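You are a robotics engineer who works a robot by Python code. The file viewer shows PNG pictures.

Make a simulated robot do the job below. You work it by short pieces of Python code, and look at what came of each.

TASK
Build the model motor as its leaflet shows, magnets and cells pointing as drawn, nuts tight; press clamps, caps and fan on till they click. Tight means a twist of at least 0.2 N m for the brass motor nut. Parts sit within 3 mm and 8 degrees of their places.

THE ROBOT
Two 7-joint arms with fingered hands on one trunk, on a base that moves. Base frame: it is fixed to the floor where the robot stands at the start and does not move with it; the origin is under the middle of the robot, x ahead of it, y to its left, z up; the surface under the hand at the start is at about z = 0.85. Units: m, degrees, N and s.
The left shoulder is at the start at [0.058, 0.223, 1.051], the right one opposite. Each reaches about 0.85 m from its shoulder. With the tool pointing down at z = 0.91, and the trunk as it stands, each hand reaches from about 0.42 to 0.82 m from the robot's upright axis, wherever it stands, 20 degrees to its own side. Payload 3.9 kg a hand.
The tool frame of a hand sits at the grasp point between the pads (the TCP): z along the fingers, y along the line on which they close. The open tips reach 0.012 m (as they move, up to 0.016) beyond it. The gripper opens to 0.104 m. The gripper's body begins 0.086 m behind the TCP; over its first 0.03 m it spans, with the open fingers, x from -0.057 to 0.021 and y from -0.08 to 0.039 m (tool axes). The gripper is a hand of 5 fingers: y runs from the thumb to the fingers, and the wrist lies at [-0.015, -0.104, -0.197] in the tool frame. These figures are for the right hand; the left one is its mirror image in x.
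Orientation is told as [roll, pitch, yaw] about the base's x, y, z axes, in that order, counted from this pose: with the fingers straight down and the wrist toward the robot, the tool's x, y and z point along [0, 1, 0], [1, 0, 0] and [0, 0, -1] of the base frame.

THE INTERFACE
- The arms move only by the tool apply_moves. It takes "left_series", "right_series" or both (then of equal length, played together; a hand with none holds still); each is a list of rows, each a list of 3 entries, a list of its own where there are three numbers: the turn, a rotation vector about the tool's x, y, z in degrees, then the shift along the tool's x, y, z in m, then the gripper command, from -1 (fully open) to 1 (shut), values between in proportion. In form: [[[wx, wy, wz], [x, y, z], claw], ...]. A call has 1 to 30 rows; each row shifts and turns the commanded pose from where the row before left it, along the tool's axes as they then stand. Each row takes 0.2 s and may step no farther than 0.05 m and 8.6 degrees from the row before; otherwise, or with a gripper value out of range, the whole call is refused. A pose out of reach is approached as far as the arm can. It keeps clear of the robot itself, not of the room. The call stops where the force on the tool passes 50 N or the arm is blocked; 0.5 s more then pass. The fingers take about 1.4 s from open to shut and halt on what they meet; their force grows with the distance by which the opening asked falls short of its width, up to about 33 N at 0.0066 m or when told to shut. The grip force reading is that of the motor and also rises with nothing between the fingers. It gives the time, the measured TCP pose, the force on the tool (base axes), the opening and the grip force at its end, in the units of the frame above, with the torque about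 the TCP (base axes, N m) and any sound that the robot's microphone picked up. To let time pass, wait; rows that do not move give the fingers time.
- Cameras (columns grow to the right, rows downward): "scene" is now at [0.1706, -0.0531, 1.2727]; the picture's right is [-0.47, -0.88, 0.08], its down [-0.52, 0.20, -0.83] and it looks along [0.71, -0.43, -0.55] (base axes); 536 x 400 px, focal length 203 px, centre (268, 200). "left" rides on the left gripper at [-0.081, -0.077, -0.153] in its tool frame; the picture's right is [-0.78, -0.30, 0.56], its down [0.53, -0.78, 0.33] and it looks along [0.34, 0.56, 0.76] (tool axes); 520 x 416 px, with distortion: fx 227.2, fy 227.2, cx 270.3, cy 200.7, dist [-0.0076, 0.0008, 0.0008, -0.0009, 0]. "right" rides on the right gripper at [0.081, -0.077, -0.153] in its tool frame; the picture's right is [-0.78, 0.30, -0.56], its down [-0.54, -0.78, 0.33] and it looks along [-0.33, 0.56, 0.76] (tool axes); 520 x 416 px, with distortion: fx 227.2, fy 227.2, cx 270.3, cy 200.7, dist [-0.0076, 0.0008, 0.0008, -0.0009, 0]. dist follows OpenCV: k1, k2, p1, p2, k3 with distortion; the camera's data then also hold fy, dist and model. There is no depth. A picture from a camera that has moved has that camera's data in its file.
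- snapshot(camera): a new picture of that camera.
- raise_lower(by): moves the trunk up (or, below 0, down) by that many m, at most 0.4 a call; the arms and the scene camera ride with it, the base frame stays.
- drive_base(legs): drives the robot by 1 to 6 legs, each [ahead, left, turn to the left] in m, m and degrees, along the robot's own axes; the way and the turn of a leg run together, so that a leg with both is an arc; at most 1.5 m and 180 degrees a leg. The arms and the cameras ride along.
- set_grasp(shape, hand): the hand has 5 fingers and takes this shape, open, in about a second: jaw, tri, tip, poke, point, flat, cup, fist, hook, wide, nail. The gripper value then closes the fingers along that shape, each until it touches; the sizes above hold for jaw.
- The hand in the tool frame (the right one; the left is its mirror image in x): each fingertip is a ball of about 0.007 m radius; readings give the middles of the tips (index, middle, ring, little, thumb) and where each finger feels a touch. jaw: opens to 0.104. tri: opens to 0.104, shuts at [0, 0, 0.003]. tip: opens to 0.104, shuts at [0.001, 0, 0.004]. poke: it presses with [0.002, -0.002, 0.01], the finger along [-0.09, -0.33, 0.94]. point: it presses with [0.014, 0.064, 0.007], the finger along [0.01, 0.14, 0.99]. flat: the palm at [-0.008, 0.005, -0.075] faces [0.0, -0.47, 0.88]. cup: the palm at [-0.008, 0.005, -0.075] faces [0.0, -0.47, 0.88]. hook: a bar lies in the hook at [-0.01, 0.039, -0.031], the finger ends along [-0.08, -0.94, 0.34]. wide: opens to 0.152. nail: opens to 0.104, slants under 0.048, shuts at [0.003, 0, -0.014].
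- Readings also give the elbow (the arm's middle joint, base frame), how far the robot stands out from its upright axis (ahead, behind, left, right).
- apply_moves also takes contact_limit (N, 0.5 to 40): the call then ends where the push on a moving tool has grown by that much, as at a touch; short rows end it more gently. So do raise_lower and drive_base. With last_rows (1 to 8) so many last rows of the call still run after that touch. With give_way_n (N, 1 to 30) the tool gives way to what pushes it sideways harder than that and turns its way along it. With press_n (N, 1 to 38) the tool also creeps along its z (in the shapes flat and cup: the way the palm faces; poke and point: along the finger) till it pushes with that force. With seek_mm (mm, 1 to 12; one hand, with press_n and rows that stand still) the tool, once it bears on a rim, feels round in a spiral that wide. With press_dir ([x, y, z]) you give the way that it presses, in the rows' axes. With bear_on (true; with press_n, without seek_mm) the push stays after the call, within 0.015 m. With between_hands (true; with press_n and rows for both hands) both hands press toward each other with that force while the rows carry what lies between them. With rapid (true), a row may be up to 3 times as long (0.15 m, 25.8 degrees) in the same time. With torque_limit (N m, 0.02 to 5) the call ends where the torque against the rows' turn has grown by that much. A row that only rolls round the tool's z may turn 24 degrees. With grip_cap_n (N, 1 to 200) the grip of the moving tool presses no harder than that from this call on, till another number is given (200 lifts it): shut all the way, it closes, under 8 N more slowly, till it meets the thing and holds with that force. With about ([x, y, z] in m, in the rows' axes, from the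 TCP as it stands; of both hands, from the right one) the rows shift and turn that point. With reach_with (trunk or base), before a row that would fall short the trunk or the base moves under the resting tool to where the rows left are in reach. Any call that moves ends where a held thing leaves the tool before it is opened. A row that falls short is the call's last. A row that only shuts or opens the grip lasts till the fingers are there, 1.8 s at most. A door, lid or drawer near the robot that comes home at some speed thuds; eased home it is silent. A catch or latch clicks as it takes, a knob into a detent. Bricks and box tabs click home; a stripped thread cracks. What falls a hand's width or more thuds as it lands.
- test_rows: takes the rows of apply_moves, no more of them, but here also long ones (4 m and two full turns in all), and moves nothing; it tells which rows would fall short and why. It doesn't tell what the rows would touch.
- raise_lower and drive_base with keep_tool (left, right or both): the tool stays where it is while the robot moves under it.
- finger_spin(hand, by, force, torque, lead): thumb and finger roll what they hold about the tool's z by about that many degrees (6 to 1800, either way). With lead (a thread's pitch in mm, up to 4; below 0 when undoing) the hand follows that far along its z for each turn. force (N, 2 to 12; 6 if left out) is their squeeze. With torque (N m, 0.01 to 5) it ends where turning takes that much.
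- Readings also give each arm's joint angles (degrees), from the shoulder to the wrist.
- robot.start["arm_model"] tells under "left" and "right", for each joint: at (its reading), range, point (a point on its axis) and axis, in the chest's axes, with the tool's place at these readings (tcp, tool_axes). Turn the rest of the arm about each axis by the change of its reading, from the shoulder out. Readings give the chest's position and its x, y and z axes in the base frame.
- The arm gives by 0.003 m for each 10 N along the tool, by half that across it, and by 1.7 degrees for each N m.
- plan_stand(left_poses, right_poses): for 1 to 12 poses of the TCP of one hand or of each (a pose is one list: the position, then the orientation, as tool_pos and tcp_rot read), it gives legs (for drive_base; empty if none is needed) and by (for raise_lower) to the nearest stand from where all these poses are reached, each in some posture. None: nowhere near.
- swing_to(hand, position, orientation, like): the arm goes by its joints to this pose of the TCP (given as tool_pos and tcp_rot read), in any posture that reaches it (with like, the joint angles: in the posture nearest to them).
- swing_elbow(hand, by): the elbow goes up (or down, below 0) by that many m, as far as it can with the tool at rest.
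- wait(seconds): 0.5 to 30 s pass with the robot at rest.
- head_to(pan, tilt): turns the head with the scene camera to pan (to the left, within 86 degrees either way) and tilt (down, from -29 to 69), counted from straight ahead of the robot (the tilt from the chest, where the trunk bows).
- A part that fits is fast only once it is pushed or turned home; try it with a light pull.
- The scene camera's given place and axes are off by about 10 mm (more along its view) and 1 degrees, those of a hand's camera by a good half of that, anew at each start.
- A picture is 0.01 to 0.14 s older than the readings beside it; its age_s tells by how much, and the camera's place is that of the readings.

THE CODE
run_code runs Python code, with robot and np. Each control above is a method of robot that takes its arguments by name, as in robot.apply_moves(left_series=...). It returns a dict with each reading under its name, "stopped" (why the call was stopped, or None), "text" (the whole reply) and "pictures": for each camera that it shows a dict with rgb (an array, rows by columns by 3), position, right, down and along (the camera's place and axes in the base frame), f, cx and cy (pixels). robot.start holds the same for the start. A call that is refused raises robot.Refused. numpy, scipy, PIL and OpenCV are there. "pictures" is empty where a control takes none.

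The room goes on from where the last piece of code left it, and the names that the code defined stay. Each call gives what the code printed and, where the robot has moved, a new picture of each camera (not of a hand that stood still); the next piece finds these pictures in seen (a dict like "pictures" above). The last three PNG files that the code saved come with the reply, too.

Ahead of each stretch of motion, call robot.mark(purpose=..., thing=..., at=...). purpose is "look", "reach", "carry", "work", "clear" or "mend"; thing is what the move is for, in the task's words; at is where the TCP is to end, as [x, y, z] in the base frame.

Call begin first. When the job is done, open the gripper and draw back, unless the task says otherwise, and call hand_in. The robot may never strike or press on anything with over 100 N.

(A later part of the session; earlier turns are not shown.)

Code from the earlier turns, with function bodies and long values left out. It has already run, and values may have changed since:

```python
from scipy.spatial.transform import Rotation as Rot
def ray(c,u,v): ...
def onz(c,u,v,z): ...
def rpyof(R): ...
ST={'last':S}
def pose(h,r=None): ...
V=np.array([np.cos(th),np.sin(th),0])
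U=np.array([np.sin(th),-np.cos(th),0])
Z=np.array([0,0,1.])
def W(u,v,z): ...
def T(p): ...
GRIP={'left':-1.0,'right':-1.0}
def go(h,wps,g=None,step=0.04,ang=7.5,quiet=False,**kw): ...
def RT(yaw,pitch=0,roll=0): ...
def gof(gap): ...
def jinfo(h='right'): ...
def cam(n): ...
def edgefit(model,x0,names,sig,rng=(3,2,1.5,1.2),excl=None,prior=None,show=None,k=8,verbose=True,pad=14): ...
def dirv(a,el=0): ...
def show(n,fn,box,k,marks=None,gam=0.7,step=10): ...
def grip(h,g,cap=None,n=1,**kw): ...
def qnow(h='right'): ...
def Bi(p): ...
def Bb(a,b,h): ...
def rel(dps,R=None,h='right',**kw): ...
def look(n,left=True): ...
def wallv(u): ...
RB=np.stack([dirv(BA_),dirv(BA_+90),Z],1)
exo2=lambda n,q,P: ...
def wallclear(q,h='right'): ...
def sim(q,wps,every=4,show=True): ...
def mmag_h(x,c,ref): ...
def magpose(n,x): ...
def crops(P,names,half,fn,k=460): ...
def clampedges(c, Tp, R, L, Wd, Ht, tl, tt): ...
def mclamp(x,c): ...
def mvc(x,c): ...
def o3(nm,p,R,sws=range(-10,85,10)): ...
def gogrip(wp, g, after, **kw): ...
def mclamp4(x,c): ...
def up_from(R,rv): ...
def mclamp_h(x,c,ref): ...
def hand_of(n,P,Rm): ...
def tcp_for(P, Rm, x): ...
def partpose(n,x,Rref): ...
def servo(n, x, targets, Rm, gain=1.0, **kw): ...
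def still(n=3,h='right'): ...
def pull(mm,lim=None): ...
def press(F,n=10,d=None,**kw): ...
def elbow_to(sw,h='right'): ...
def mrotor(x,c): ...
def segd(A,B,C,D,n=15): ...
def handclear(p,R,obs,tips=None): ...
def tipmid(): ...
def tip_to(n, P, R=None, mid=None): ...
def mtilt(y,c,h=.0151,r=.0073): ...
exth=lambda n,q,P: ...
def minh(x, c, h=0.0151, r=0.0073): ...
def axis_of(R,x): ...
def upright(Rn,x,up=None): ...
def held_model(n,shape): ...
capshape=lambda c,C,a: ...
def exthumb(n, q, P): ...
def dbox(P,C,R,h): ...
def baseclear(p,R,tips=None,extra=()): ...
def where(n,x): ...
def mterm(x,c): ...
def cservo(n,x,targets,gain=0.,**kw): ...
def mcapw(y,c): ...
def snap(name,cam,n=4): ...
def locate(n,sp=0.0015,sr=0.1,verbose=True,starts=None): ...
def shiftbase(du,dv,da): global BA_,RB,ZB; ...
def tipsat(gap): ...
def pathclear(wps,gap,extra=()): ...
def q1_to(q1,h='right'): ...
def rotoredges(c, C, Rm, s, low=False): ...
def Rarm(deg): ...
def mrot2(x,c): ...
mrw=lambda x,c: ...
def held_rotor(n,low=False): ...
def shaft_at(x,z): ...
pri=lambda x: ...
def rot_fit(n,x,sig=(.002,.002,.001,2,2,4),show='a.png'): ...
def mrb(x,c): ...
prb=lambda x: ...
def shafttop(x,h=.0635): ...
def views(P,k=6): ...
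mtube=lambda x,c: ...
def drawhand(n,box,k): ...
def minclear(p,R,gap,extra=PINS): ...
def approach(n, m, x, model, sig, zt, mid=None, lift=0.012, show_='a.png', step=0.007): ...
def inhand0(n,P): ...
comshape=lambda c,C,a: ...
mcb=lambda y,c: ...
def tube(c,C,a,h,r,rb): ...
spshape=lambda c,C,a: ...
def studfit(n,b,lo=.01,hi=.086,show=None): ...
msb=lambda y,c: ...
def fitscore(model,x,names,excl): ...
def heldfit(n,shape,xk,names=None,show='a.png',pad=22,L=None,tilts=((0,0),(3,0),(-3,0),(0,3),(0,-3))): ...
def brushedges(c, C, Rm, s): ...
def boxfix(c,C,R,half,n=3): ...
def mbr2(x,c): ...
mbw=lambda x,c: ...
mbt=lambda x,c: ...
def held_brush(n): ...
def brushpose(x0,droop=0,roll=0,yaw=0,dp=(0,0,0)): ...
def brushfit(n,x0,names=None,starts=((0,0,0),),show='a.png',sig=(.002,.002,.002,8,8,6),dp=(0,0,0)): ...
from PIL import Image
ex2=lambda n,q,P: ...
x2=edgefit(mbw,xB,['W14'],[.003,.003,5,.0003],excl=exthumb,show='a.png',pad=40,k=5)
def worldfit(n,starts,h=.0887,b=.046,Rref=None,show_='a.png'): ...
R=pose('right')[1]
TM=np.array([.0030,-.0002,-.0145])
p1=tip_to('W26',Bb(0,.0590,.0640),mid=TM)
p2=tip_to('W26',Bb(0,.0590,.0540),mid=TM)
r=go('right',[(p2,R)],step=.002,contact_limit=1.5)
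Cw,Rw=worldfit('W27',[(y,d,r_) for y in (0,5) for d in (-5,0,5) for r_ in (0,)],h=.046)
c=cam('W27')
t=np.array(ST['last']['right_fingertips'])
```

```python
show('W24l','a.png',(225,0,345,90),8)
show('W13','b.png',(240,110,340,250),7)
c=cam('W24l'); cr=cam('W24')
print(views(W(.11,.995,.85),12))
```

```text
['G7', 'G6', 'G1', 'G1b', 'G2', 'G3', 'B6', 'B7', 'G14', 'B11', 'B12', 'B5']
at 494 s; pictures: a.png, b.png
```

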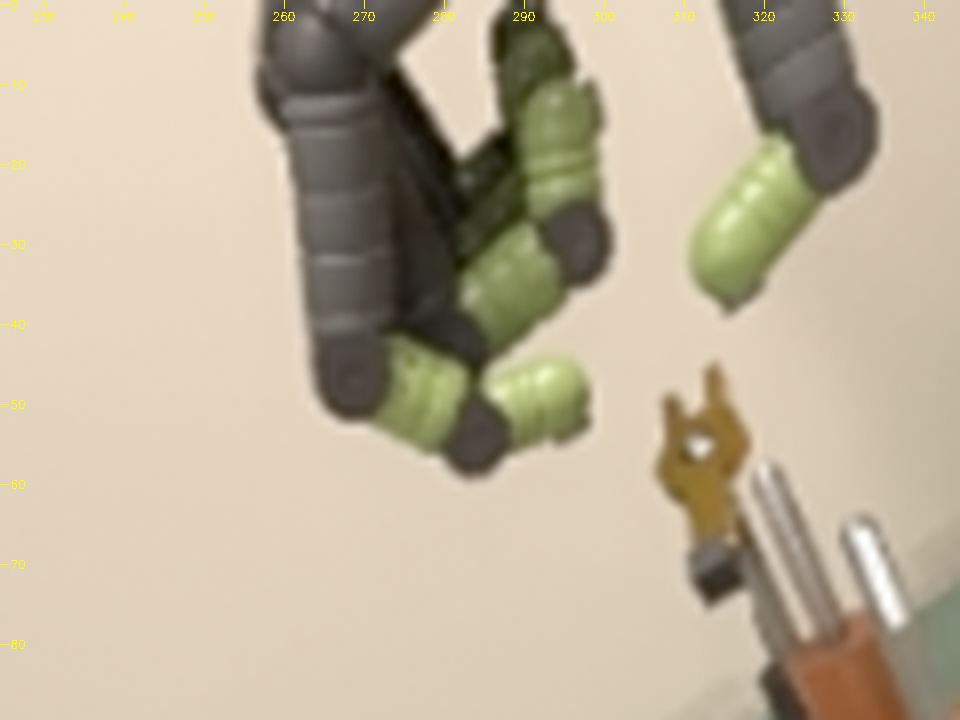

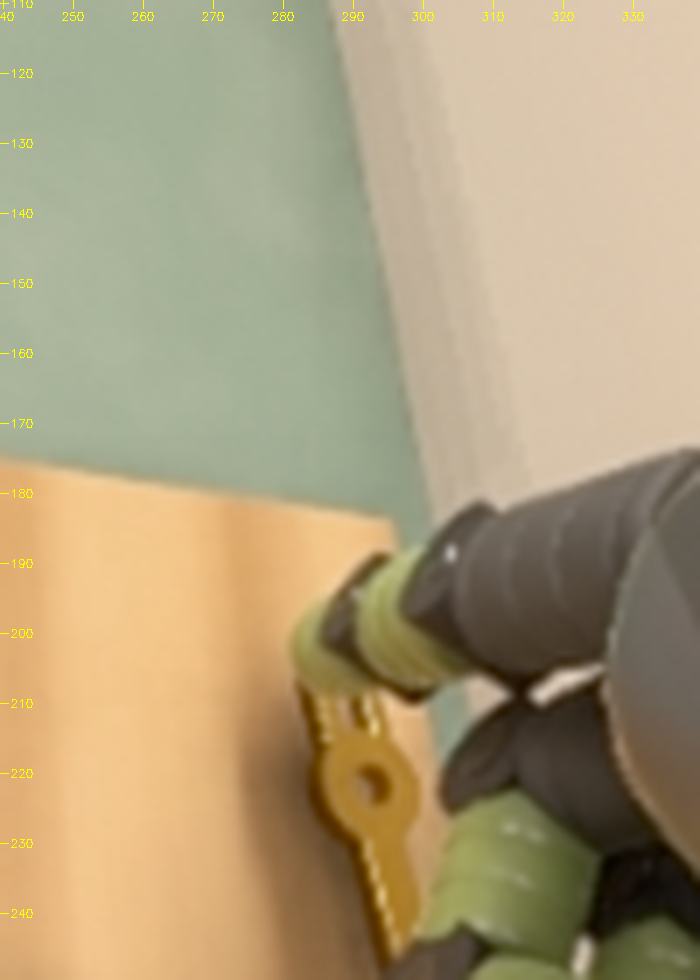

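```python
c=cam('W24l'); cr=cam('W24')
def intool(px,x=.002):
    o,d=ray(c,*px); o=cr['R'].T@(o-cr['p']); d=cr['R'].T@d; return (1e3*(o+d*(x-o[0])/d[0])).round(1)
for nm,px,x in (('tip',(294,48.5),.003),('DIP',(284,54.5),.003),('PIP',(268.5,46.5),.004),('PIPout',(263.8,47.5),.004),('MCP',(264,5),.008),('MCPout',(256.5,8),.008),('mid DIP',(296.5,29.5),-.009),('mid DIP low',(298,35),-.009),('mid PIP',(281,43),-.009),('thumb tip',(316,31.5),.003),('thumb nail',(315.5,38),.003),('thumb IP',(328.5,16),.003),('idx nail',(298,52.5),.003)): print(nm,intool(px,x))
c13=cam('W13')
for px in ((287.5,115),(295,155),(301,182)): print('table edge',T(onz(c13,*px,.85)).round(4))
print('board corner',T(onz(c13,295.5,183.5,.8585)).round(4),T(onz(c13,302,216,.8585)).round(4))
print(wallv(.11))
xA=edgefit(mbw,[.0991,.954,7,.8585],views(W(.11,.955,.86),4),[.003,.003,5,.0003],excl=exthumb,show='a.png',pad=20,k=5)
```

```text
tip [  3.   18.9 -15.6]
DIP [  3.   35.8 -17.4]
PIP [  4.   50.1 -39.3]
PIPout [  4.   56.8 -42.1]
MCP [  8.   29.2 -82.3]
MCPout [  8.   39.7 -85.3]
mid DIP [ -9.    2.2 -32.7]
mid DIP low [ -9.    3.6 -25.6]
mid PIP [ -9.   30.8 -31.4]
thumb tip [  3.  -19.2 -15.7]
thumb nail [  3. -15.  -9.]
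thumb IP [  3.  -42.7 -21.9]
idx nail [ 3.  16.3 -7.6]
table edge [-0.0667  0.9852  0.85  ]
table edge [0.001  0.9859 0.85  ]
table edge [0.0409 0.9879 0.85  ]
board corner [0.0496 0.9712 0.8585] [0.0903 0.9727 0.8585]
1.002453
fit [0.099  0.9535 7.1776 0.8579] +- [0.0001 0.0001 0.171  0.0002] n [69, 117, 116, 118]
at 494 s; pictures: a.png
```

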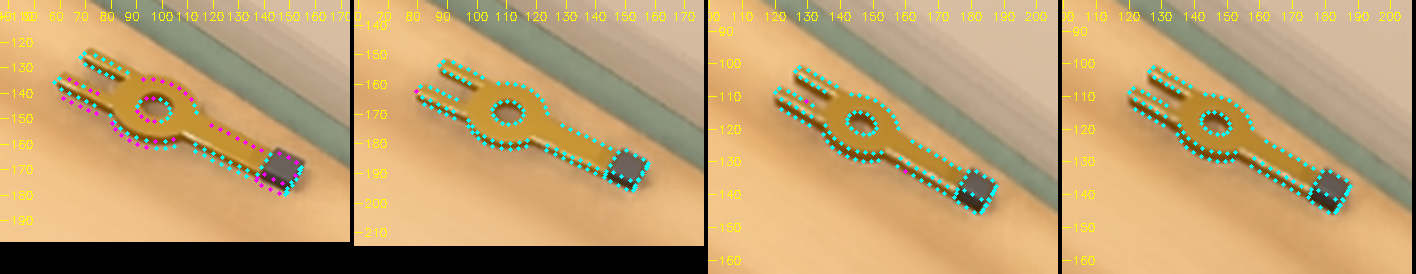

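```python
show('W25l','a.png',(245,10,345,90),9)
holeA=W(xA[0],xA[1],.8585); adA=dirv(xA[2]); PA=holeA+adA*.0145
RpA=RT(xA[2]-19,-4,3); pA=PA-V*.004-RpA@np.array([.0033,-.001,-.0076])
p,R=pose('right')
wps=[(p+Z*.06,R),(W(-.05,.86,1.0),RT(55,0,3)),(W(.07,.90,.95),RT(5,-4,3)),(pA+Z*.03-V*.015,RpA),(pA+Z*.008,RpA),(pA,RpA)]
q=sim(qnow(),wps,every=3)
```

```text
[-0.164  0.833  0.931] yaw   91 [ 75  59 -92  53 124 -48 -50] sw 80 leaf 47 wall 84
   [-0.136  0.841  0.98 ] yaw   82 [ 83  68 -96  66 115 -45 -32] sw 81 leaf 73 wall 93
   [-0.079  0.854  0.993] yaw   64 [  88   80 -101   80   97  -40   -3] sw 80 leaf 84 wall 83
   [-0.029  0.867  0.991] yaw   46 [  90   87 -103   89   76  -41   27] sw 80 leaf 85 wall 74
   [0.014 0.881 0.974] yaw   29 [  88   91 -105   94   58  -43   55] sw 78 leaf 84 wall 70
   [0.056 0.895 0.956] yaw   11 [  86   93 -107   96   46  -49   79] sw 75 leaf 77 wall 53
   [0.101 0.925 0.904] yaw   -6 [  81   88 -113   87   41  -50   99] sw 66 leaf 69 wall 22
   [0.117 0.952 0.851] yaw  -12 [  75   80 -117   74   43  -43  107] sw 55 leaf 64 wall -5
   err 0.0002 min leaf 47 wall -5 margin 30 end [  75   80 -117   74   43  -43  107] sw 55
at 494 s; pictures: a.png
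```

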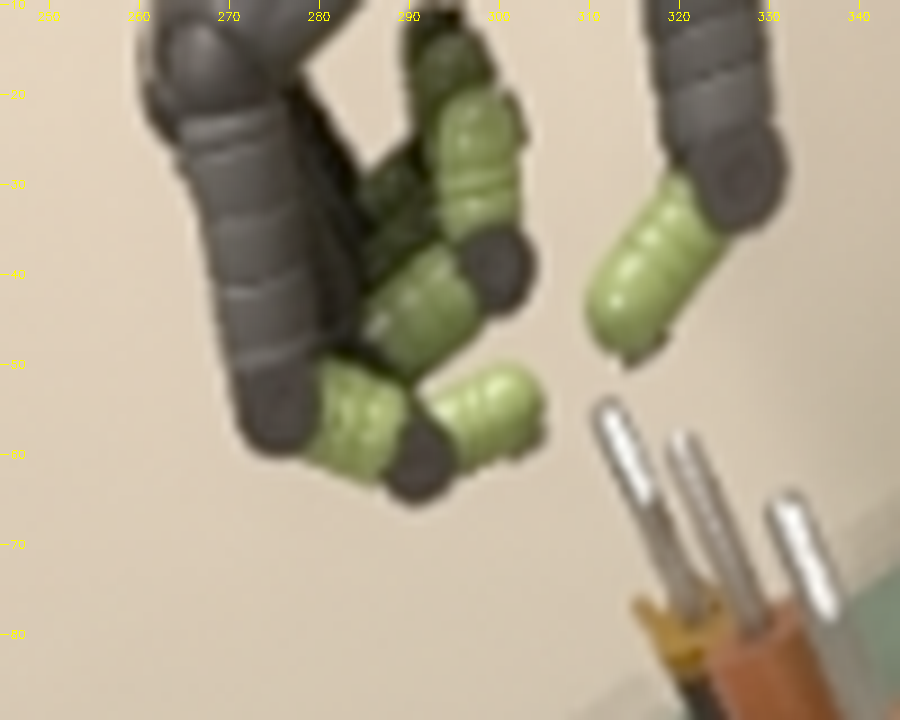

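```python
robot.mark(purpose='reach',thing='second brush',at=pA.tolist())
wps=[(p+Z*.012,R),(p+Z*.06,R),(W(-.05,.86,1.0),RT(55,0,3)),(W(.07,.90,.95),RT(5,-4,3)),(pA+Z*.03-V*.015,RpA),(pA+Z*.011-V*.003,RpA)]
r=go('right',wps,g=gof(.0125),step=.03,ang=7); jinfo('right')
look('X1'); c=cam('X1')
x2=edgefit(mbw,xA,['X1'],[.003,.003,3,.0003],excl=exthumb,show='a.png',pad=40,k=5)
PA=W(x2[0],x2[1],.8585)+dirv(x2[2])*.0145
print('arm pt in tool',(1e3*c['R'].T@(PA-c['p'])).round(1),(c['R'].T@dirv(x2[2])).round(3))
show('X1l','b.png',(295,50,355,110),15)
```

```text
t 498.0 stopped: None
  right uvz [0.1169 0.9502 0.8614] xyz [ 0.8498 -0.4408  0.8614] rpy [3.3, -4.0, -32.0] F [-0.4, -0.2, 0.4] Tq [-0.01, 0.01, -0.02] gap 0.0126 gf 0.0
   > right joints allow a turn about the tool's z of: [80.0, -40.0]
  joints [73.9, 82.0, -113.3, 76.3, 42.3, -44.8, 106.3] sw 58 clear 67 tips [[0.0037, 0.0135, -0.0154], [-0.0089, -0.0042, -0.0477], [-0.0253, -0.0065, -0.0549], [-0.0361, -0.0074, -0.0626], [0.0031, -0.0142, -0.015]] trunk [-0.375, 0.017]
Traceback (most recent call last):
  File "code262", line 4, in <module>
    look('X1'); c=cam('X1')
    ~~~~^^^^^^
  File "code54", line 9, in look
    snap(n,'right'); locate(n)
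                     ~~~~~~^^^
  File "code127", line 8, in locate
    ok,e,nr,w=measure(moved(c0,d),X,Tn,R_)
              ~~~~~~~^^^^^^^^^^^^^^^^^^^^^
  File "code52", line 76, in measure
    j=np.array([max(0,a-3)+g[i,max(0,a-3):a+4].argmax() for i,a in enumerate(j)]); gs=g[np.arange(len(j)),j]
                                                                                      ~^^^^^^^^^^^^^^^^^^^^^
IndexError: arrays used as indices must be of integer (or boolean) type
at 498 s; pictures: scene, right
```

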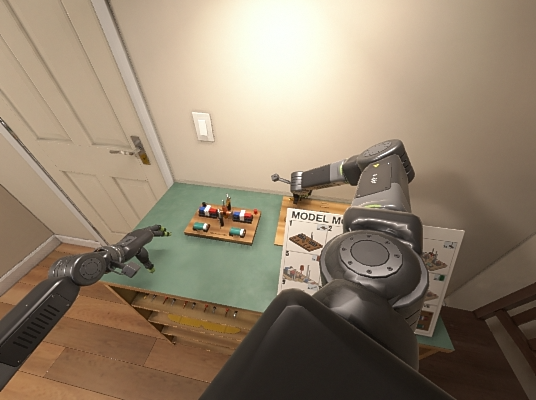

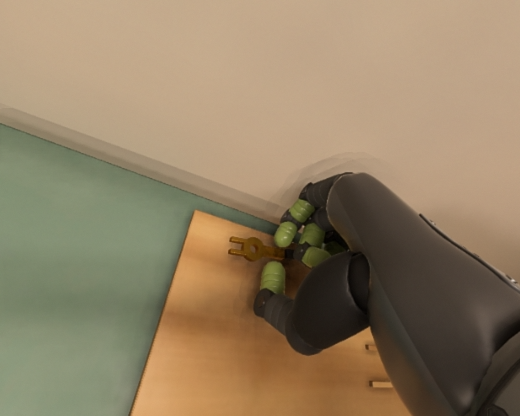

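```python
c=cam('X1'); print(T(c['p']))
x2=edgefit(mbw,xA,['X1'],[.003,.003,3,.001],excl=exthumb,show='a.png',pad=40,k=5)
PA=W(x2[0],x2[1],x2[3])+dirv(x2[2])*.0145
print('arm pt in tool',(1e3*c['R'].T@(PA-c['p'])).round(1),(c['R'].T@dirv(x2[2])).round(3))
snap('X1l','left'); locate('X1l')
show('X1l','b.png',(295,50,355,110),15)
```

```text
[0.1169 0.9502 0.8614]
fit [0.101  0.9535 6.9424 0.8586] +- [0.0004 0.0004 0.27   0.001 ] n [99]
arm pt in tool [2.4 4.5 3.3] [-0.948  0.317 -0.032]
  locate X1l rot [-0.05  0.04  0.06] shift mm [ 0.27 -0.12 -0.4 ] n 249 score 175 med|r| 0.23
at 498 s; pictures: a.png, b.png
```

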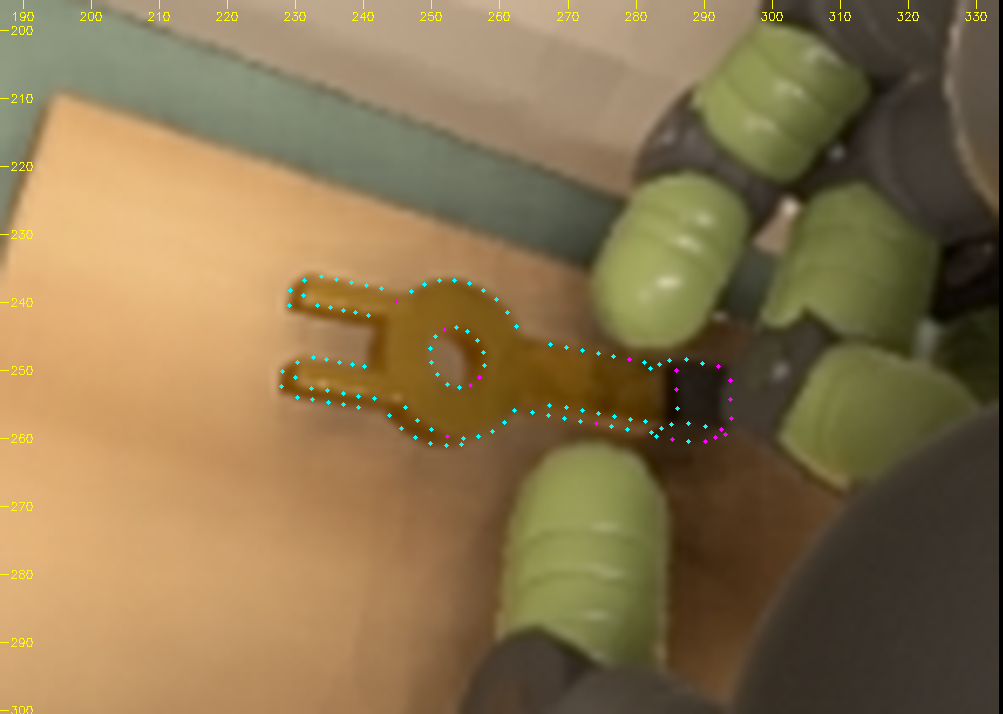

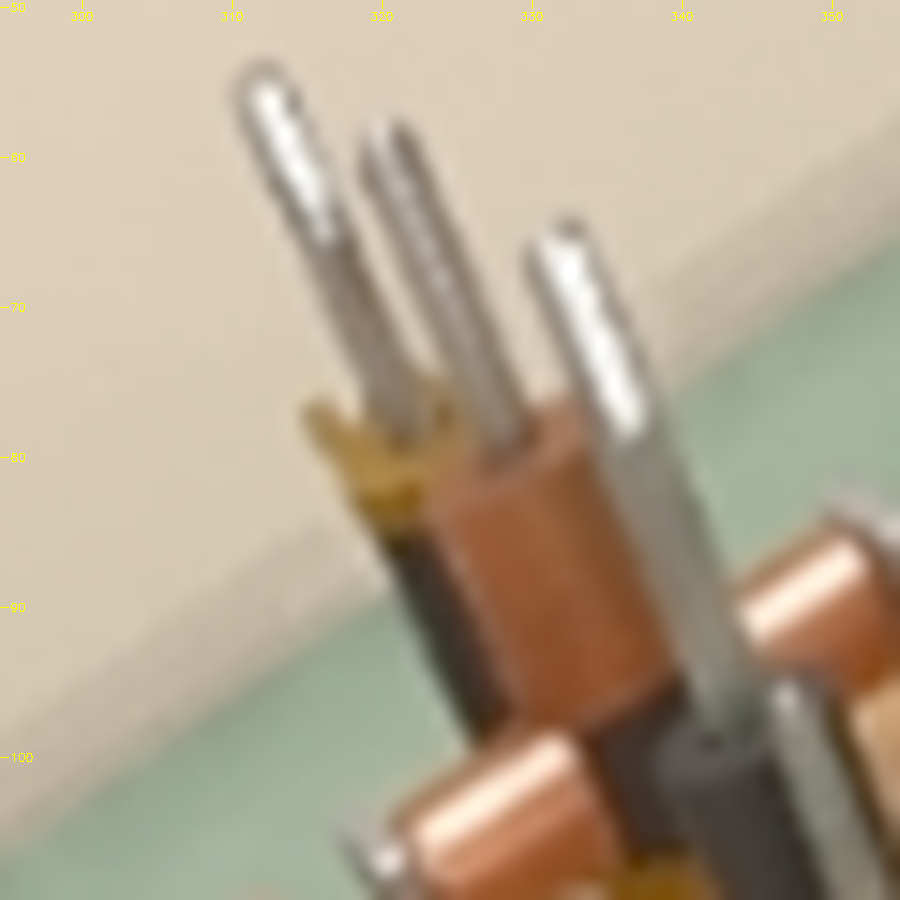

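```python
p1=tip_to('X1',PA,mid=np.array([.0035,.0028,-.0076])); R=pose('right')[1]; print(T(p1))
r=go('right',[(p1+Z*.005,R),(p1-Z*.002,R)],step=.003,contact_limit=2.5)
r=press(3,4)
GRIP['right']=1; r=press(3,9,grip_cap_n=6); print(r['right_fingertips'])
snap('X2','right'); c=cam('X2')
best=None
for dh in (0,-5,-10,-15,-20):
  for dv in (-.001,-.004):
    x0=x2.copy(); x0[2]+=dh; x0[:2]=T(PA+V*dv-dirv(x0[2])*.0145)[:2]
    x=edgefit(mbw,x0,['X2'],[.003,.003,8,.001],excl=exthumb,verbose=False); s=fitscore(mbw,x,['X2'],exthumb)
    if best is None or s>best[0]: best=(s,x)
x3=edgefit(mbw,best[1],['X2'],[.003,.003,8,.001],excl=exthumb,show='a.png',pad=40,k=5)
xk=np.r_[c['R'].T@(W(x3[0],x3[1],x3[3])-c['p']),Rot.from_matrix(c['R'].T@Rarm(x3[2])@np.array([[0,1,0],[1,0,0],[0,0,-1.]]).T).as_rotvec(degrees=True)]; print(xk,(c['R'].T@dirv(x3[2])).round(3))
```

```text
[0.1179 0.9525 0.8506]
t 499.6 stopped: stopped in row 6 (right hand): the force on the tool changed by as much as was asked; the commanded pose now lies on the row's line, as far along as the tool got
  right uvz [0.1181 0.9525 0.8551] xyz [ 0.8516 -0.4427  0.8551] rpy [3.2, -4.1, -32.0] F [-0.3, 0.5, 3.0] Tq [-0.01, -0.03, 0.01] gap 0.0124 gf 0.1
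   > right_touch: [[0.0018, 0.0078, -0.0074], -, -, -, -]
   > right joints allow a turn about the tool's z of: [80.0, -40.0]
   > stopped in row 6 (right hand): the force on the tool changed by as much as was asked; the commanded pose now lies on the row's line, as far along as the tool got
t 500.6 stopped: None
  right uvz [0.1182 0.9525 0.8553] xyz [ 0.8516 -0.4428  0.8553] rpy [3.2, -4.1, -32.0] F [-0.7, 0.4, 3.5] Tq [-0.02, -0.08, -0.02] gap 0.0127 gf 0.0
   > left_mean force: [-0.03, 0.13, 0.21]
   > right_mean force: [-0.45, 0.15, 3.08]
   > right_touch: [[0.0005, 0.0079, -0.0073], -, -, -, -]
   > right joints allow a turn about the tool's z of: [80.0, -40.0]
t 503.3 stopped: None
  right uvz [0.1179 0.9527 0.855 ] xyz [ 0.8519 -0.4426  0.855 ] rpy [3.3, -4.1, -32.0] F [-0.1, -0.3, 4.3] Tq [-0.02, -0.05, -0.02] gap 0.0 gf 5.9
   > left_mean force: [-0.13, -0.03, 0.02]
   > right_mean force: [0.21, -0.28, 2.97]
   > right joints allow a turn about the tool's z of: [80.0, -40.0]
[[0.0042, 0.0026, -0.0151], [-0.0093, -0.0015, -0.058], [-0.0249, -0.0041, -0.0659], [-0.0365, -0.0058, -0.0699], [0.0012, -0.0083, -0.0159]]
fit [0.1004 0.9534 4.1936 0.8589] +- [0.0004 0.0004 0.4645 0.0009] n [70]
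[ 0.0175 -0.0026 -0.0031  1.3734 -5.4794 74.2692] [-0.962  0.271 -0.036]
at 503 s; pictures: scene, right, a.png
```

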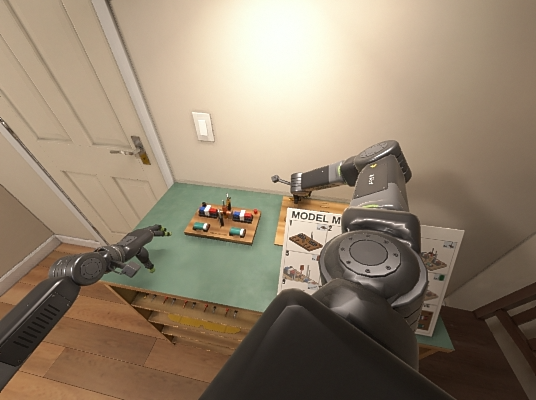

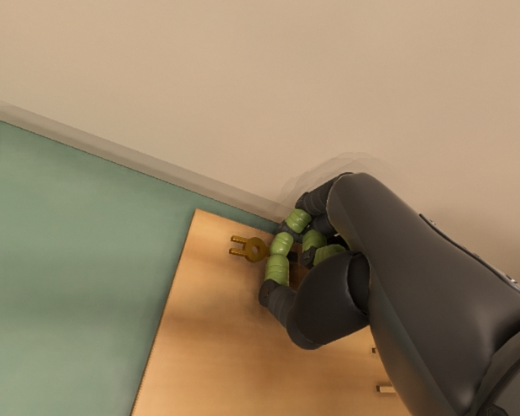

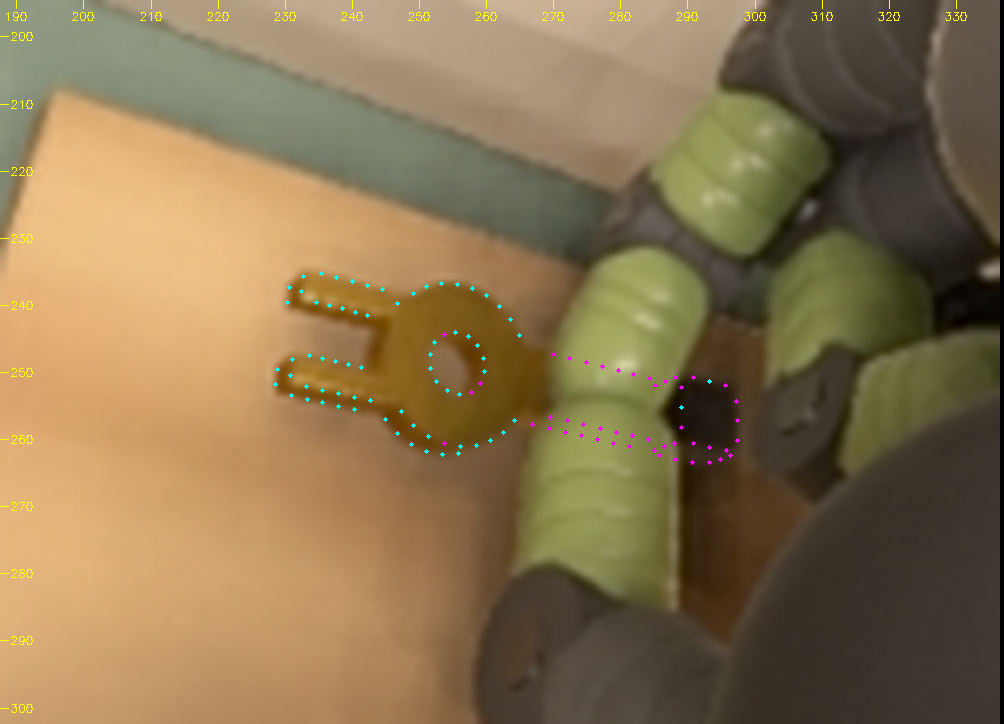

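```python
robot.mark(purpose='mend',thing='second brush',at=pA.tolist())
p,R=pose('right')
r=gogrip([(p+Z*.0035,R),(p+Z*.0035+V*.0008,R)],gof(.0125),1); r=grip('right',gof(.0125))
snap('X3','right'); c=cam('X3')
x2=edgefit(mbw,x3,['X3'],[.003,.003,3,.0005],excl=exthumb,show='a.png',pad=40,k=5)
PA=W(x2[0],x2[1],x2[3])+dirv(x2[2])*.0145
print('arm pt in tool',(1e3*c['R'].T@(PA+Z*.004-c['p'])).round(1),(c['R'].T@dirv(x2[2])).round(3))
```

```text
t 504.1 stopped: None
  right uvz [0.1179 0.9527 0.8558] xyz [ 0.8519 -0.4426  0.8558] rpy [3.2, -4.0, -32.0] F [0.3, -0.9, -0.7] Tq [-0.01, -0.02, -0.02] gap 0.0 gf 5.8
   > right joints allow a turn about the tool's z of: [80.0, -40.0]
t 505.1 stopped: None
  right uvz [0.118  0.953  0.8558] xyz [ 0.8521 -0.4428  0.8558] rpy [3.2, -4.1, -32.0] F [-0.4, -0.2, 0.0] Tq [0.02, -0.02, -0.02] gap 0.0134 gf 0.0
   > left_mean force: [0.06, -0.04, -0.15]
   > right_mean force: [-0.03, -0.23, -0.21]
   > right joints allow a turn about the tool's z of: [80.0, -40.0]
  tips [[0.0038, 0.0141, -0.0145], [-0.0081, -0.0044, -0.0477], [-0.0249, -0.0071, -0.0558], [-0.0363, -0.008, -0.0634], [0.0018, -0.0147, -0.015]]
fit [0.0993 0.9526 4.1218 0.8584] +- [0.0003 0.0003 0.247  0.0007] n [97]
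arm pt in tool [ 4.6  0.3 -6.3] [-0.962  0.27  -0.034]
at 505 s; pictures: scene, right, a.png
```

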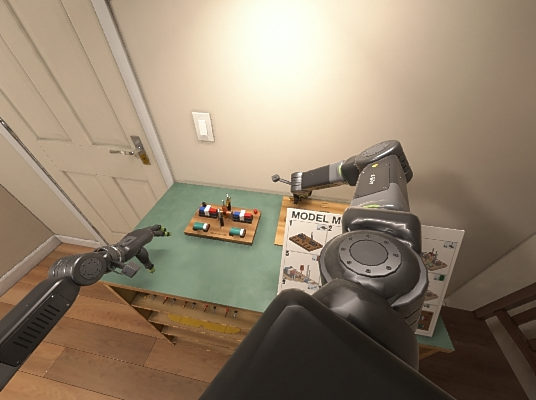

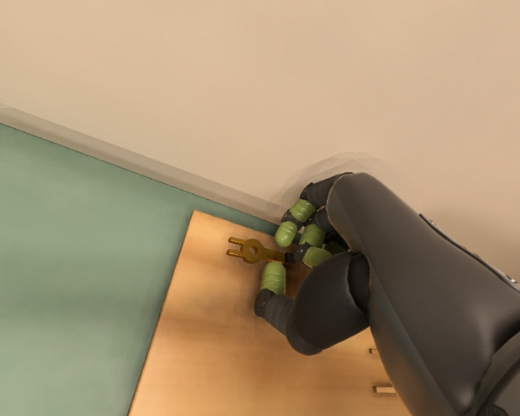

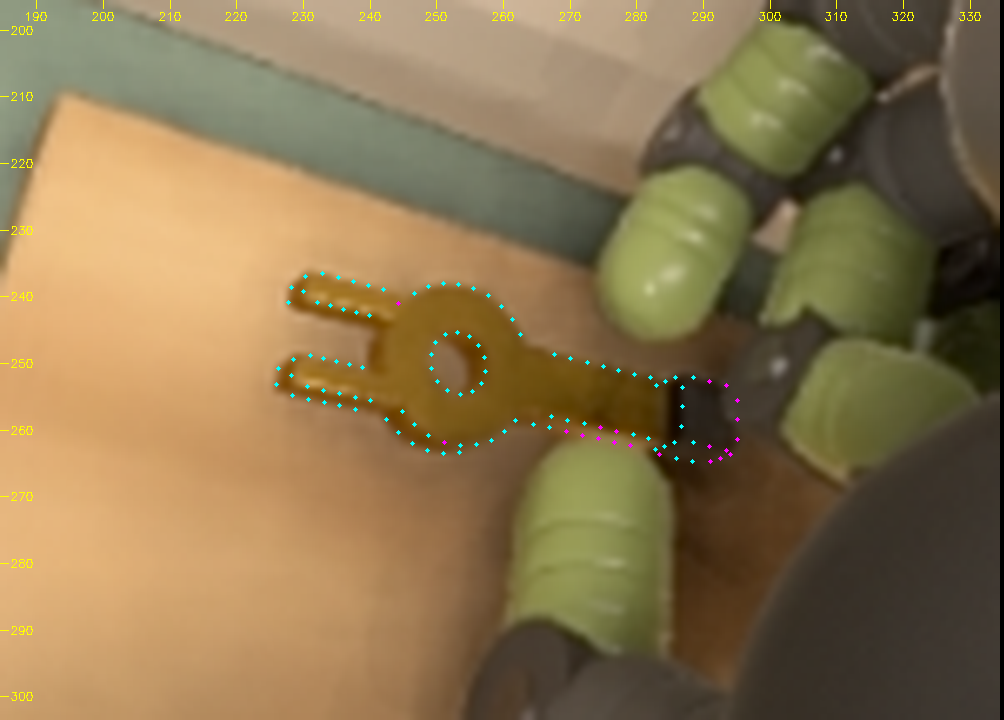

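```python
p1=tip_to('X3',PA,mid=np.array([.0036,.0003,-.0076])); R=pose('right')[1]; print(T(p1))
r=go('right',[(p1+Z*.003,R),(p1-Z*.002,R)],step=.003,contact_limit=2.5)
r=press(3,4)
if pose('right')[0][2]<.8525:
    GRIP['right']=1; r=press(3,9,grip_cap_n=6); print(r['right_fingertips'])
snap('X4','right'); c=cam('X4')
best=None
for dh in (0,-5,-10,-15):
    x0=x2.copy(); x0[2]+=dh; x0[:2]=T(PA-dirv(x0[2])*.0145)[:2]
    x=edgefit(mbw,x0,['X4'],[.003,.003,8,.0005],excl=exthumb,verbose=False); s=fitscore(mbw,x,['X4'],exthumb)
    if best is None or s>best[0]: best=(s,x)
x3=edgefit(mbw,best[1],['X4'],[.003,.003,8,.0005],excl=exthumb,show='a.png',pad=40,k=5)
xk=np.r_[c['R'].T@(W(x3[0],x3[1],x3[3])-c['p']),Rot.from_matrix(c['R'].T@Rarm(x3[2])@np.array([[0,1,0],[1,0,0],[0,0,-1.]]).T).as_rotvec(degrees=True)]; print(xk,(c['R'].T@dirv(x3[2])).round(3))
```

```text
[0.117  0.9533 0.8506]
t 506.6 stopped: stopped in row 4 (right hand): the force on the tool changed by as much as was asked; the commanded pose now lies on the row's line, as far along as the tool got
  right uvz [0.1156 0.9533 0.8512] xyz [ 0.8532 -0.4406  0.8512] rpy [3.2, -4.1, -32.0] F [0.1, -0.5, -1.0] Tq [-0.02, -0.02, 0.01] gap 0.0127 gf 0.0
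   > right joints allow a turn about the tool's z of: [80.0, -40.0]
   > stopped in row 4 (right hand): the force on the tool changed by as much as was asked; the commanded pose now lies on the row's line, as far along as the tool got
t 507.9 stopped: None
  right uvz [0.116  0.9531 0.8519] xyz [ 0.8529 -0.441   0.8519] rpy [3.2, -4.0, -32.0] F [-1.1, -0.6, 4.7] Tq [0.03, 0.09, 0.01] gap 0.014 gf 0.0
   > left_mean force: [-0.07, 0.13, 0.12]
   > right_mean force: [-0.33, 0.13, 2.68]
   > right_touch: [-, -, -, -, [-0.0009, -0.0159, -0.0076]]
   > right joints allow a turn about the tool's z of: [70.0, -40.0]
t 511.1 stopped: None
  right uvz [0.116  0.9535 0.8499] xyz [ 0.8533 -0.4411  0.8499] rpy [3.2, -4.0, -32.0] F [0.9, -1.1, 2.3] Tq [0.02, 0.03, -0.04] gap 0.0046 gf 6.0
   > left_mean force: [0.03, 0.09, 0.11]
   > right_mean force: [-0.68, -0.19, 3.09]
   > right_touch: [[0.0012, 0.0029, -0.0097], -, -, -, [0.0017, -0.0056, -0.0108]]
   > right joints allow a turn about the tool's z of: [70.0, -40.0]
[[0.004, 0.0083, -0.0124], [-0.0076, -0.0027, -0.059], [-0.0249, -0.0046, -0.0648], [-0.0371, -0.0043, -0.0709], [0.0036, -0.0114, -0.0157]]
fit [ 0.0991  0.9537 -6.3076  0.8577] +- [0.0004 0.0004 0.4769 0.0008] n [69]
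[ 0.017  -0.0027 -0.0071  0.8782 -5.5509 84.7584] [-0.995  0.092 -0.049]
at 511 s; pictures: scene, right, a.png
```

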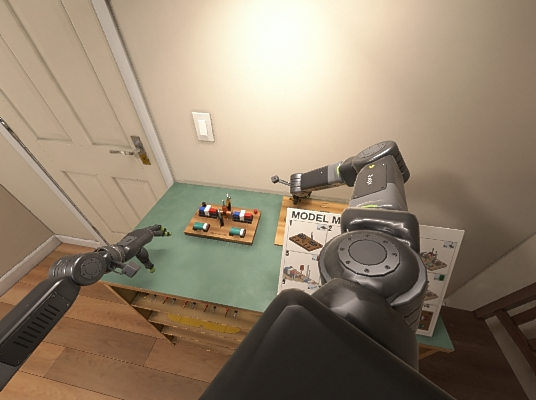

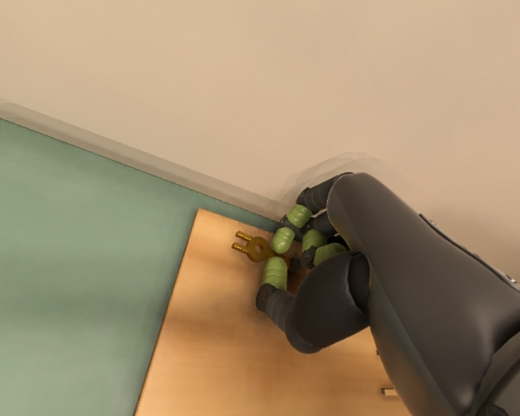

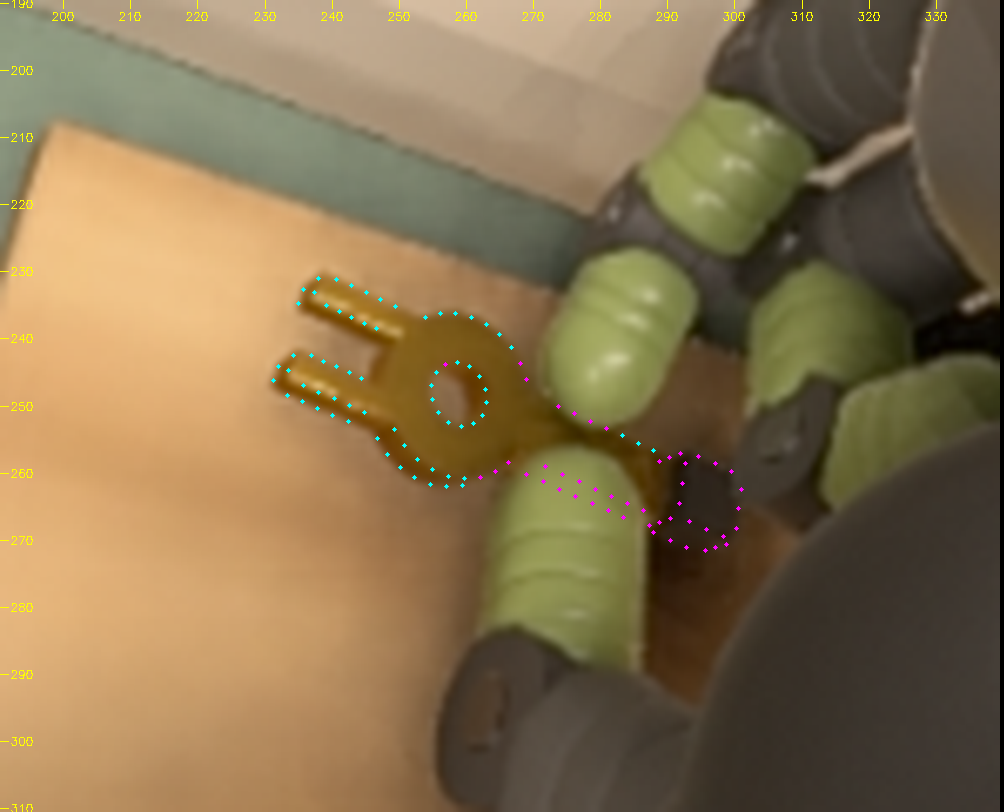

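```python
robot.mark(purpose='carry',thing='second brush',at=Bb(0,-.032,.06).tolist())
r=rel([Z*.007,Z*.016-V*.003],step=.007); print(r['right_fingertips'])
snap('X5','right')
xk4=brushfit('X5',xk,starts=[(0,0,0),(-6,0,0),(-12,0,0),(0,10,0),(0,-10,0)])
RmA=np.c_[RB[:,1],-RB[:,0],RB[:,2]]
ph,Rh=tcp_for(Bb(0,-.046,.104),RmA,xk); print(T(ph),rpyof(Rh)); p,R=pose('right')
wps=[(p+Z*.03-V*.02,R),(W(.07,.87,.97),RT(15,-4,3)),(W(-.05,.77,1.0),RT(62,-4,3)),(ph+Z*.02+U*.04,Rh),(ph,Rh),(ph-Z*.04,Rh)]
q=sim(qnow(),wps,every=3)
```

```text
t 512.1 stopped: None
  right uvz [0.1163 0.9499 0.8656] xyz [ 0.8498 -0.4401  0.8656] rpy [3.2, -4.1, -32.0] F [0.6, 0.2, 0.4] Tq [-0.01, -0.02, 0.02] gap 0.0024 gf 6.4
   > right_touch: [[-0.0005, 0.0018, -0.008], -, -, -, [-0.0008, -0.0063, -0.0078]]
   > right joints allow a turn about the tool's z of: [80.0, -40.0]
[[0.0039, 0.0066, -0.0138], [-0.0076, -0.0027, -0.059], [-0.0253, -0.0032, -0.0658], [-0.0371, -0.0043, -0.0709], [0.003, -0.0111, -0.0151]]
fit [  0.0143  -0.0004   0.0017 -25.9628   2.7788  81.9273] +- [0.0007 0.0008 0.0015 7.2967 7.237  1.8129] n [67]
  score 41 hole [0.1021 0.9525 0.8646] [268.1 174.7  -8.1] heading(table) -8.4 droop -12.9 roll 22.0 carbon end z 0.8727
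[-0.1645  0.7445  0.9689] [ 3.2   -4.    65.205]
   [0.116 0.939 0.882] yaw  -12 [  75   85 -111   81   42  -49  105] sw 61 leaf 68 wall 8
   [0.093 0.899 0.934] yaw    2 [  80   94 -106   96   41  -50   91] sw 70 leaf 68 wall 48
   [0.058 0.86  0.973] yaw   20 [  82   98 -102  104   46  -47   72] sw 76 leaf 72 wall 91
   [0.014 0.823 0.984] yaw   37 [  82   97 -100  107   53  -41   55] sw 78 leaf 73 wall 125
   [-0.031  0.786  0.995] yaw   55 [ 83  94 -98 107  66 -37  34] sw 80 leaf 77 wall 155
   [-0.082  0.759  0.995] yaw   72 [ 83  87 -97 102  84 -35   8] sw 81 leaf 84 wall 178
   [-0.143  0.744  0.98 ] yaw   86 [ 82  75 -97  91 100 -35 -14] sw 81 leaf 76 wall 184
   [-0.164  0.744  0.929] yaw   86 [ 76  69 -98  84 102 -29 -17] sw 77 leaf 61 wall 184
   err 0.0001 min leaf 61 wall 8 margin 36 end [ 76  69 -98  84 102 -29 -17] sw 77
at 512 s; pictures: scene, right, a.png
```

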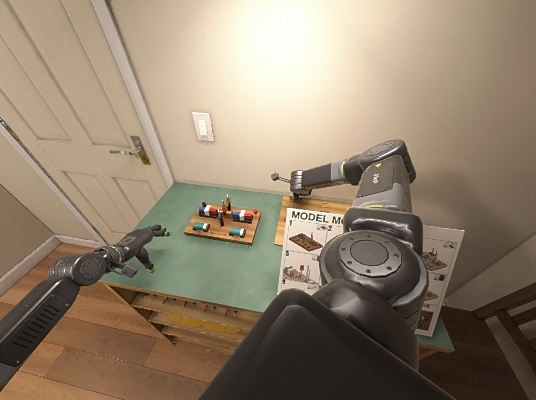

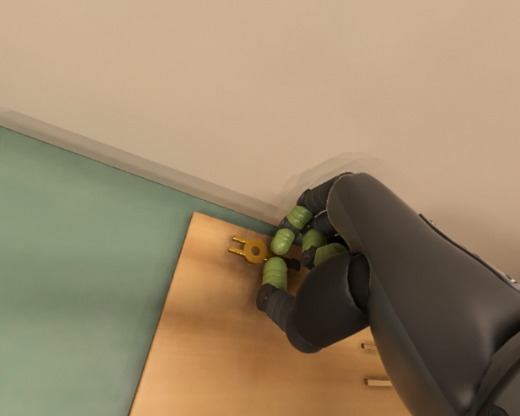

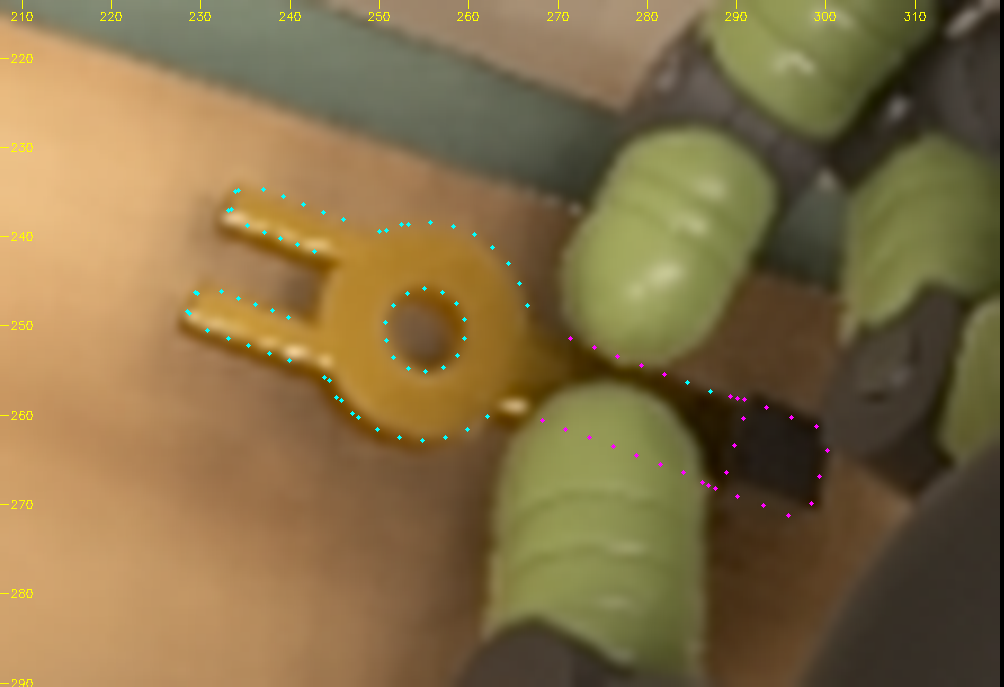

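```python
c=cam('X5')
im=np.asarray(c['rgb'],float); f=im[...,0]-im[...,1]
pts=[]
for y in range(225,410,12):
    x0=int(193-(y-212)*.325); seg=f[y,x0-10:x0+11]; g=np.diff(seg); j=g.argmax(); w=g[max(0,j-1):j+2]; xx=x0-10+.5+(np.arange(max(0,j-1),j+2)[:len(w)]*w).sum()/w.sum(); pts.append(T(onz(c,xx,y,.858)))
pts=np.array(pts); print(pts.round(4)); k=np.polyfit(pts[:,1],pts[:,0],1); print(k,np.polyval(k,.90))
Image.fromarray(np.asarray(c['rgb']).astype('uint8')[180:416,100:400]).resize((1200,944)).save('a.png')
```

```text
[[0.0502 0.9583 0.858 ]
 [0.0503 0.949  0.858 ]
 [0.0504 0.9402 0.858 ]
 [0.0504 0.9319 0.858 ]
 [0.0504 0.9241 0.858 ]
 [0.0509 0.9167 0.858 ]
 [0.0509 0.9097 0.858 ]
 [0.0509 0.903  0.858 ]
 [0.0513 0.8967 0.858 ]
 [0.0509 0.8906 0.858 ]
 [0.0509 0.8849 0.858 ]
 [0.0513 0.8794 0.858 ]
 [0.0514 0.8742 0.858 ]
 [0.0517 0.8692 0.858 ]
 [0.0517 0.8644 0.858 ]
 [0.0517 0.8598 0.858 ]]
[-0.0162  0.0656] 0.05101863175269679
at 512 s; pictures: a.png
```

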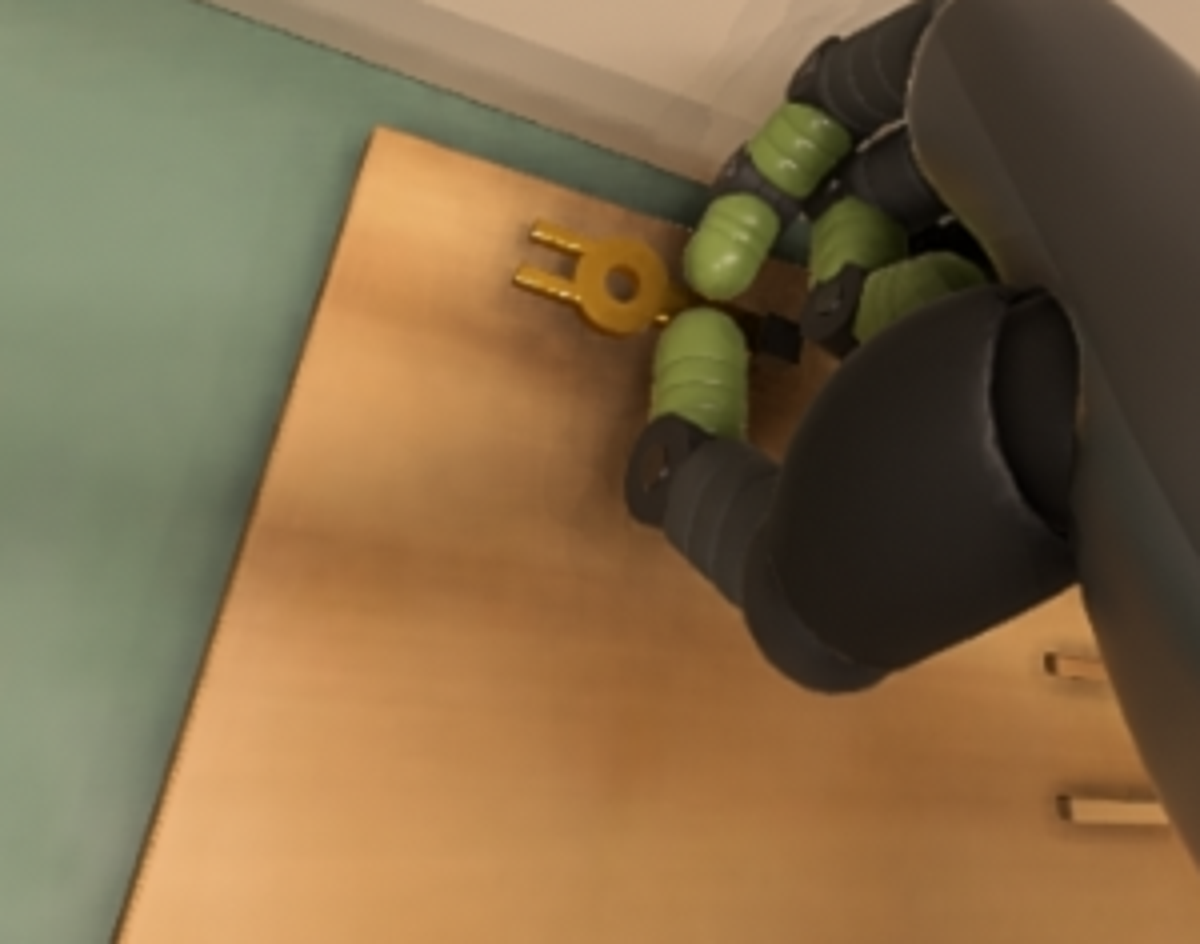

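```python
PV=np.array([-.0007,-.002,-.0078]); Rd=RT(-4.4,-3,2)
robot.mark(purpose='mend',thing='second brush',at=W(.0437,.905,.851).tolist())
p,R=pose('right'); print(T(p+R@PV))
wps=[(W(.10,.935,.8650)-Rd@PV,Rd),(W(.060,.912,.8645)-Rd@PV,Rd),(W(.0435,.905,.8625)-Rd@PV,Rd)]
q=sim(qnow(),wps,show=False)
r=go('right',wps,step=.009,ang=3)
snap('X6','right'); c=cam('X6')
show('X6','a.png',(205,195,325,305),8)
```

```text
[0.1169 0.9472 0.8732]
   err 0.0001 min leaf 57 wall 3 margin 35 end [  74   76 -111   81   40  -50  106] sw 62
t 514.8 stopped: None
  right uvz [0.0425 0.9061 0.8526] xyz [ 0.8345 -0.3557  0.8526] rpy [1.8, -3.2, -24.7] F [1.0, -0.5, 0.5] Tq [0.01, 0.0, -0.03] gap 0.0021 gf 5.9
   > right_touch: [[0.0005, 0.0022, -0.0086], -, -, -, [-0.0006, -0.0062, -0.0082]]
   > right joints allow a turn about the tool's z of: [90.0, -40.0]
at 515 s; pictures: scene, right, a.png
```

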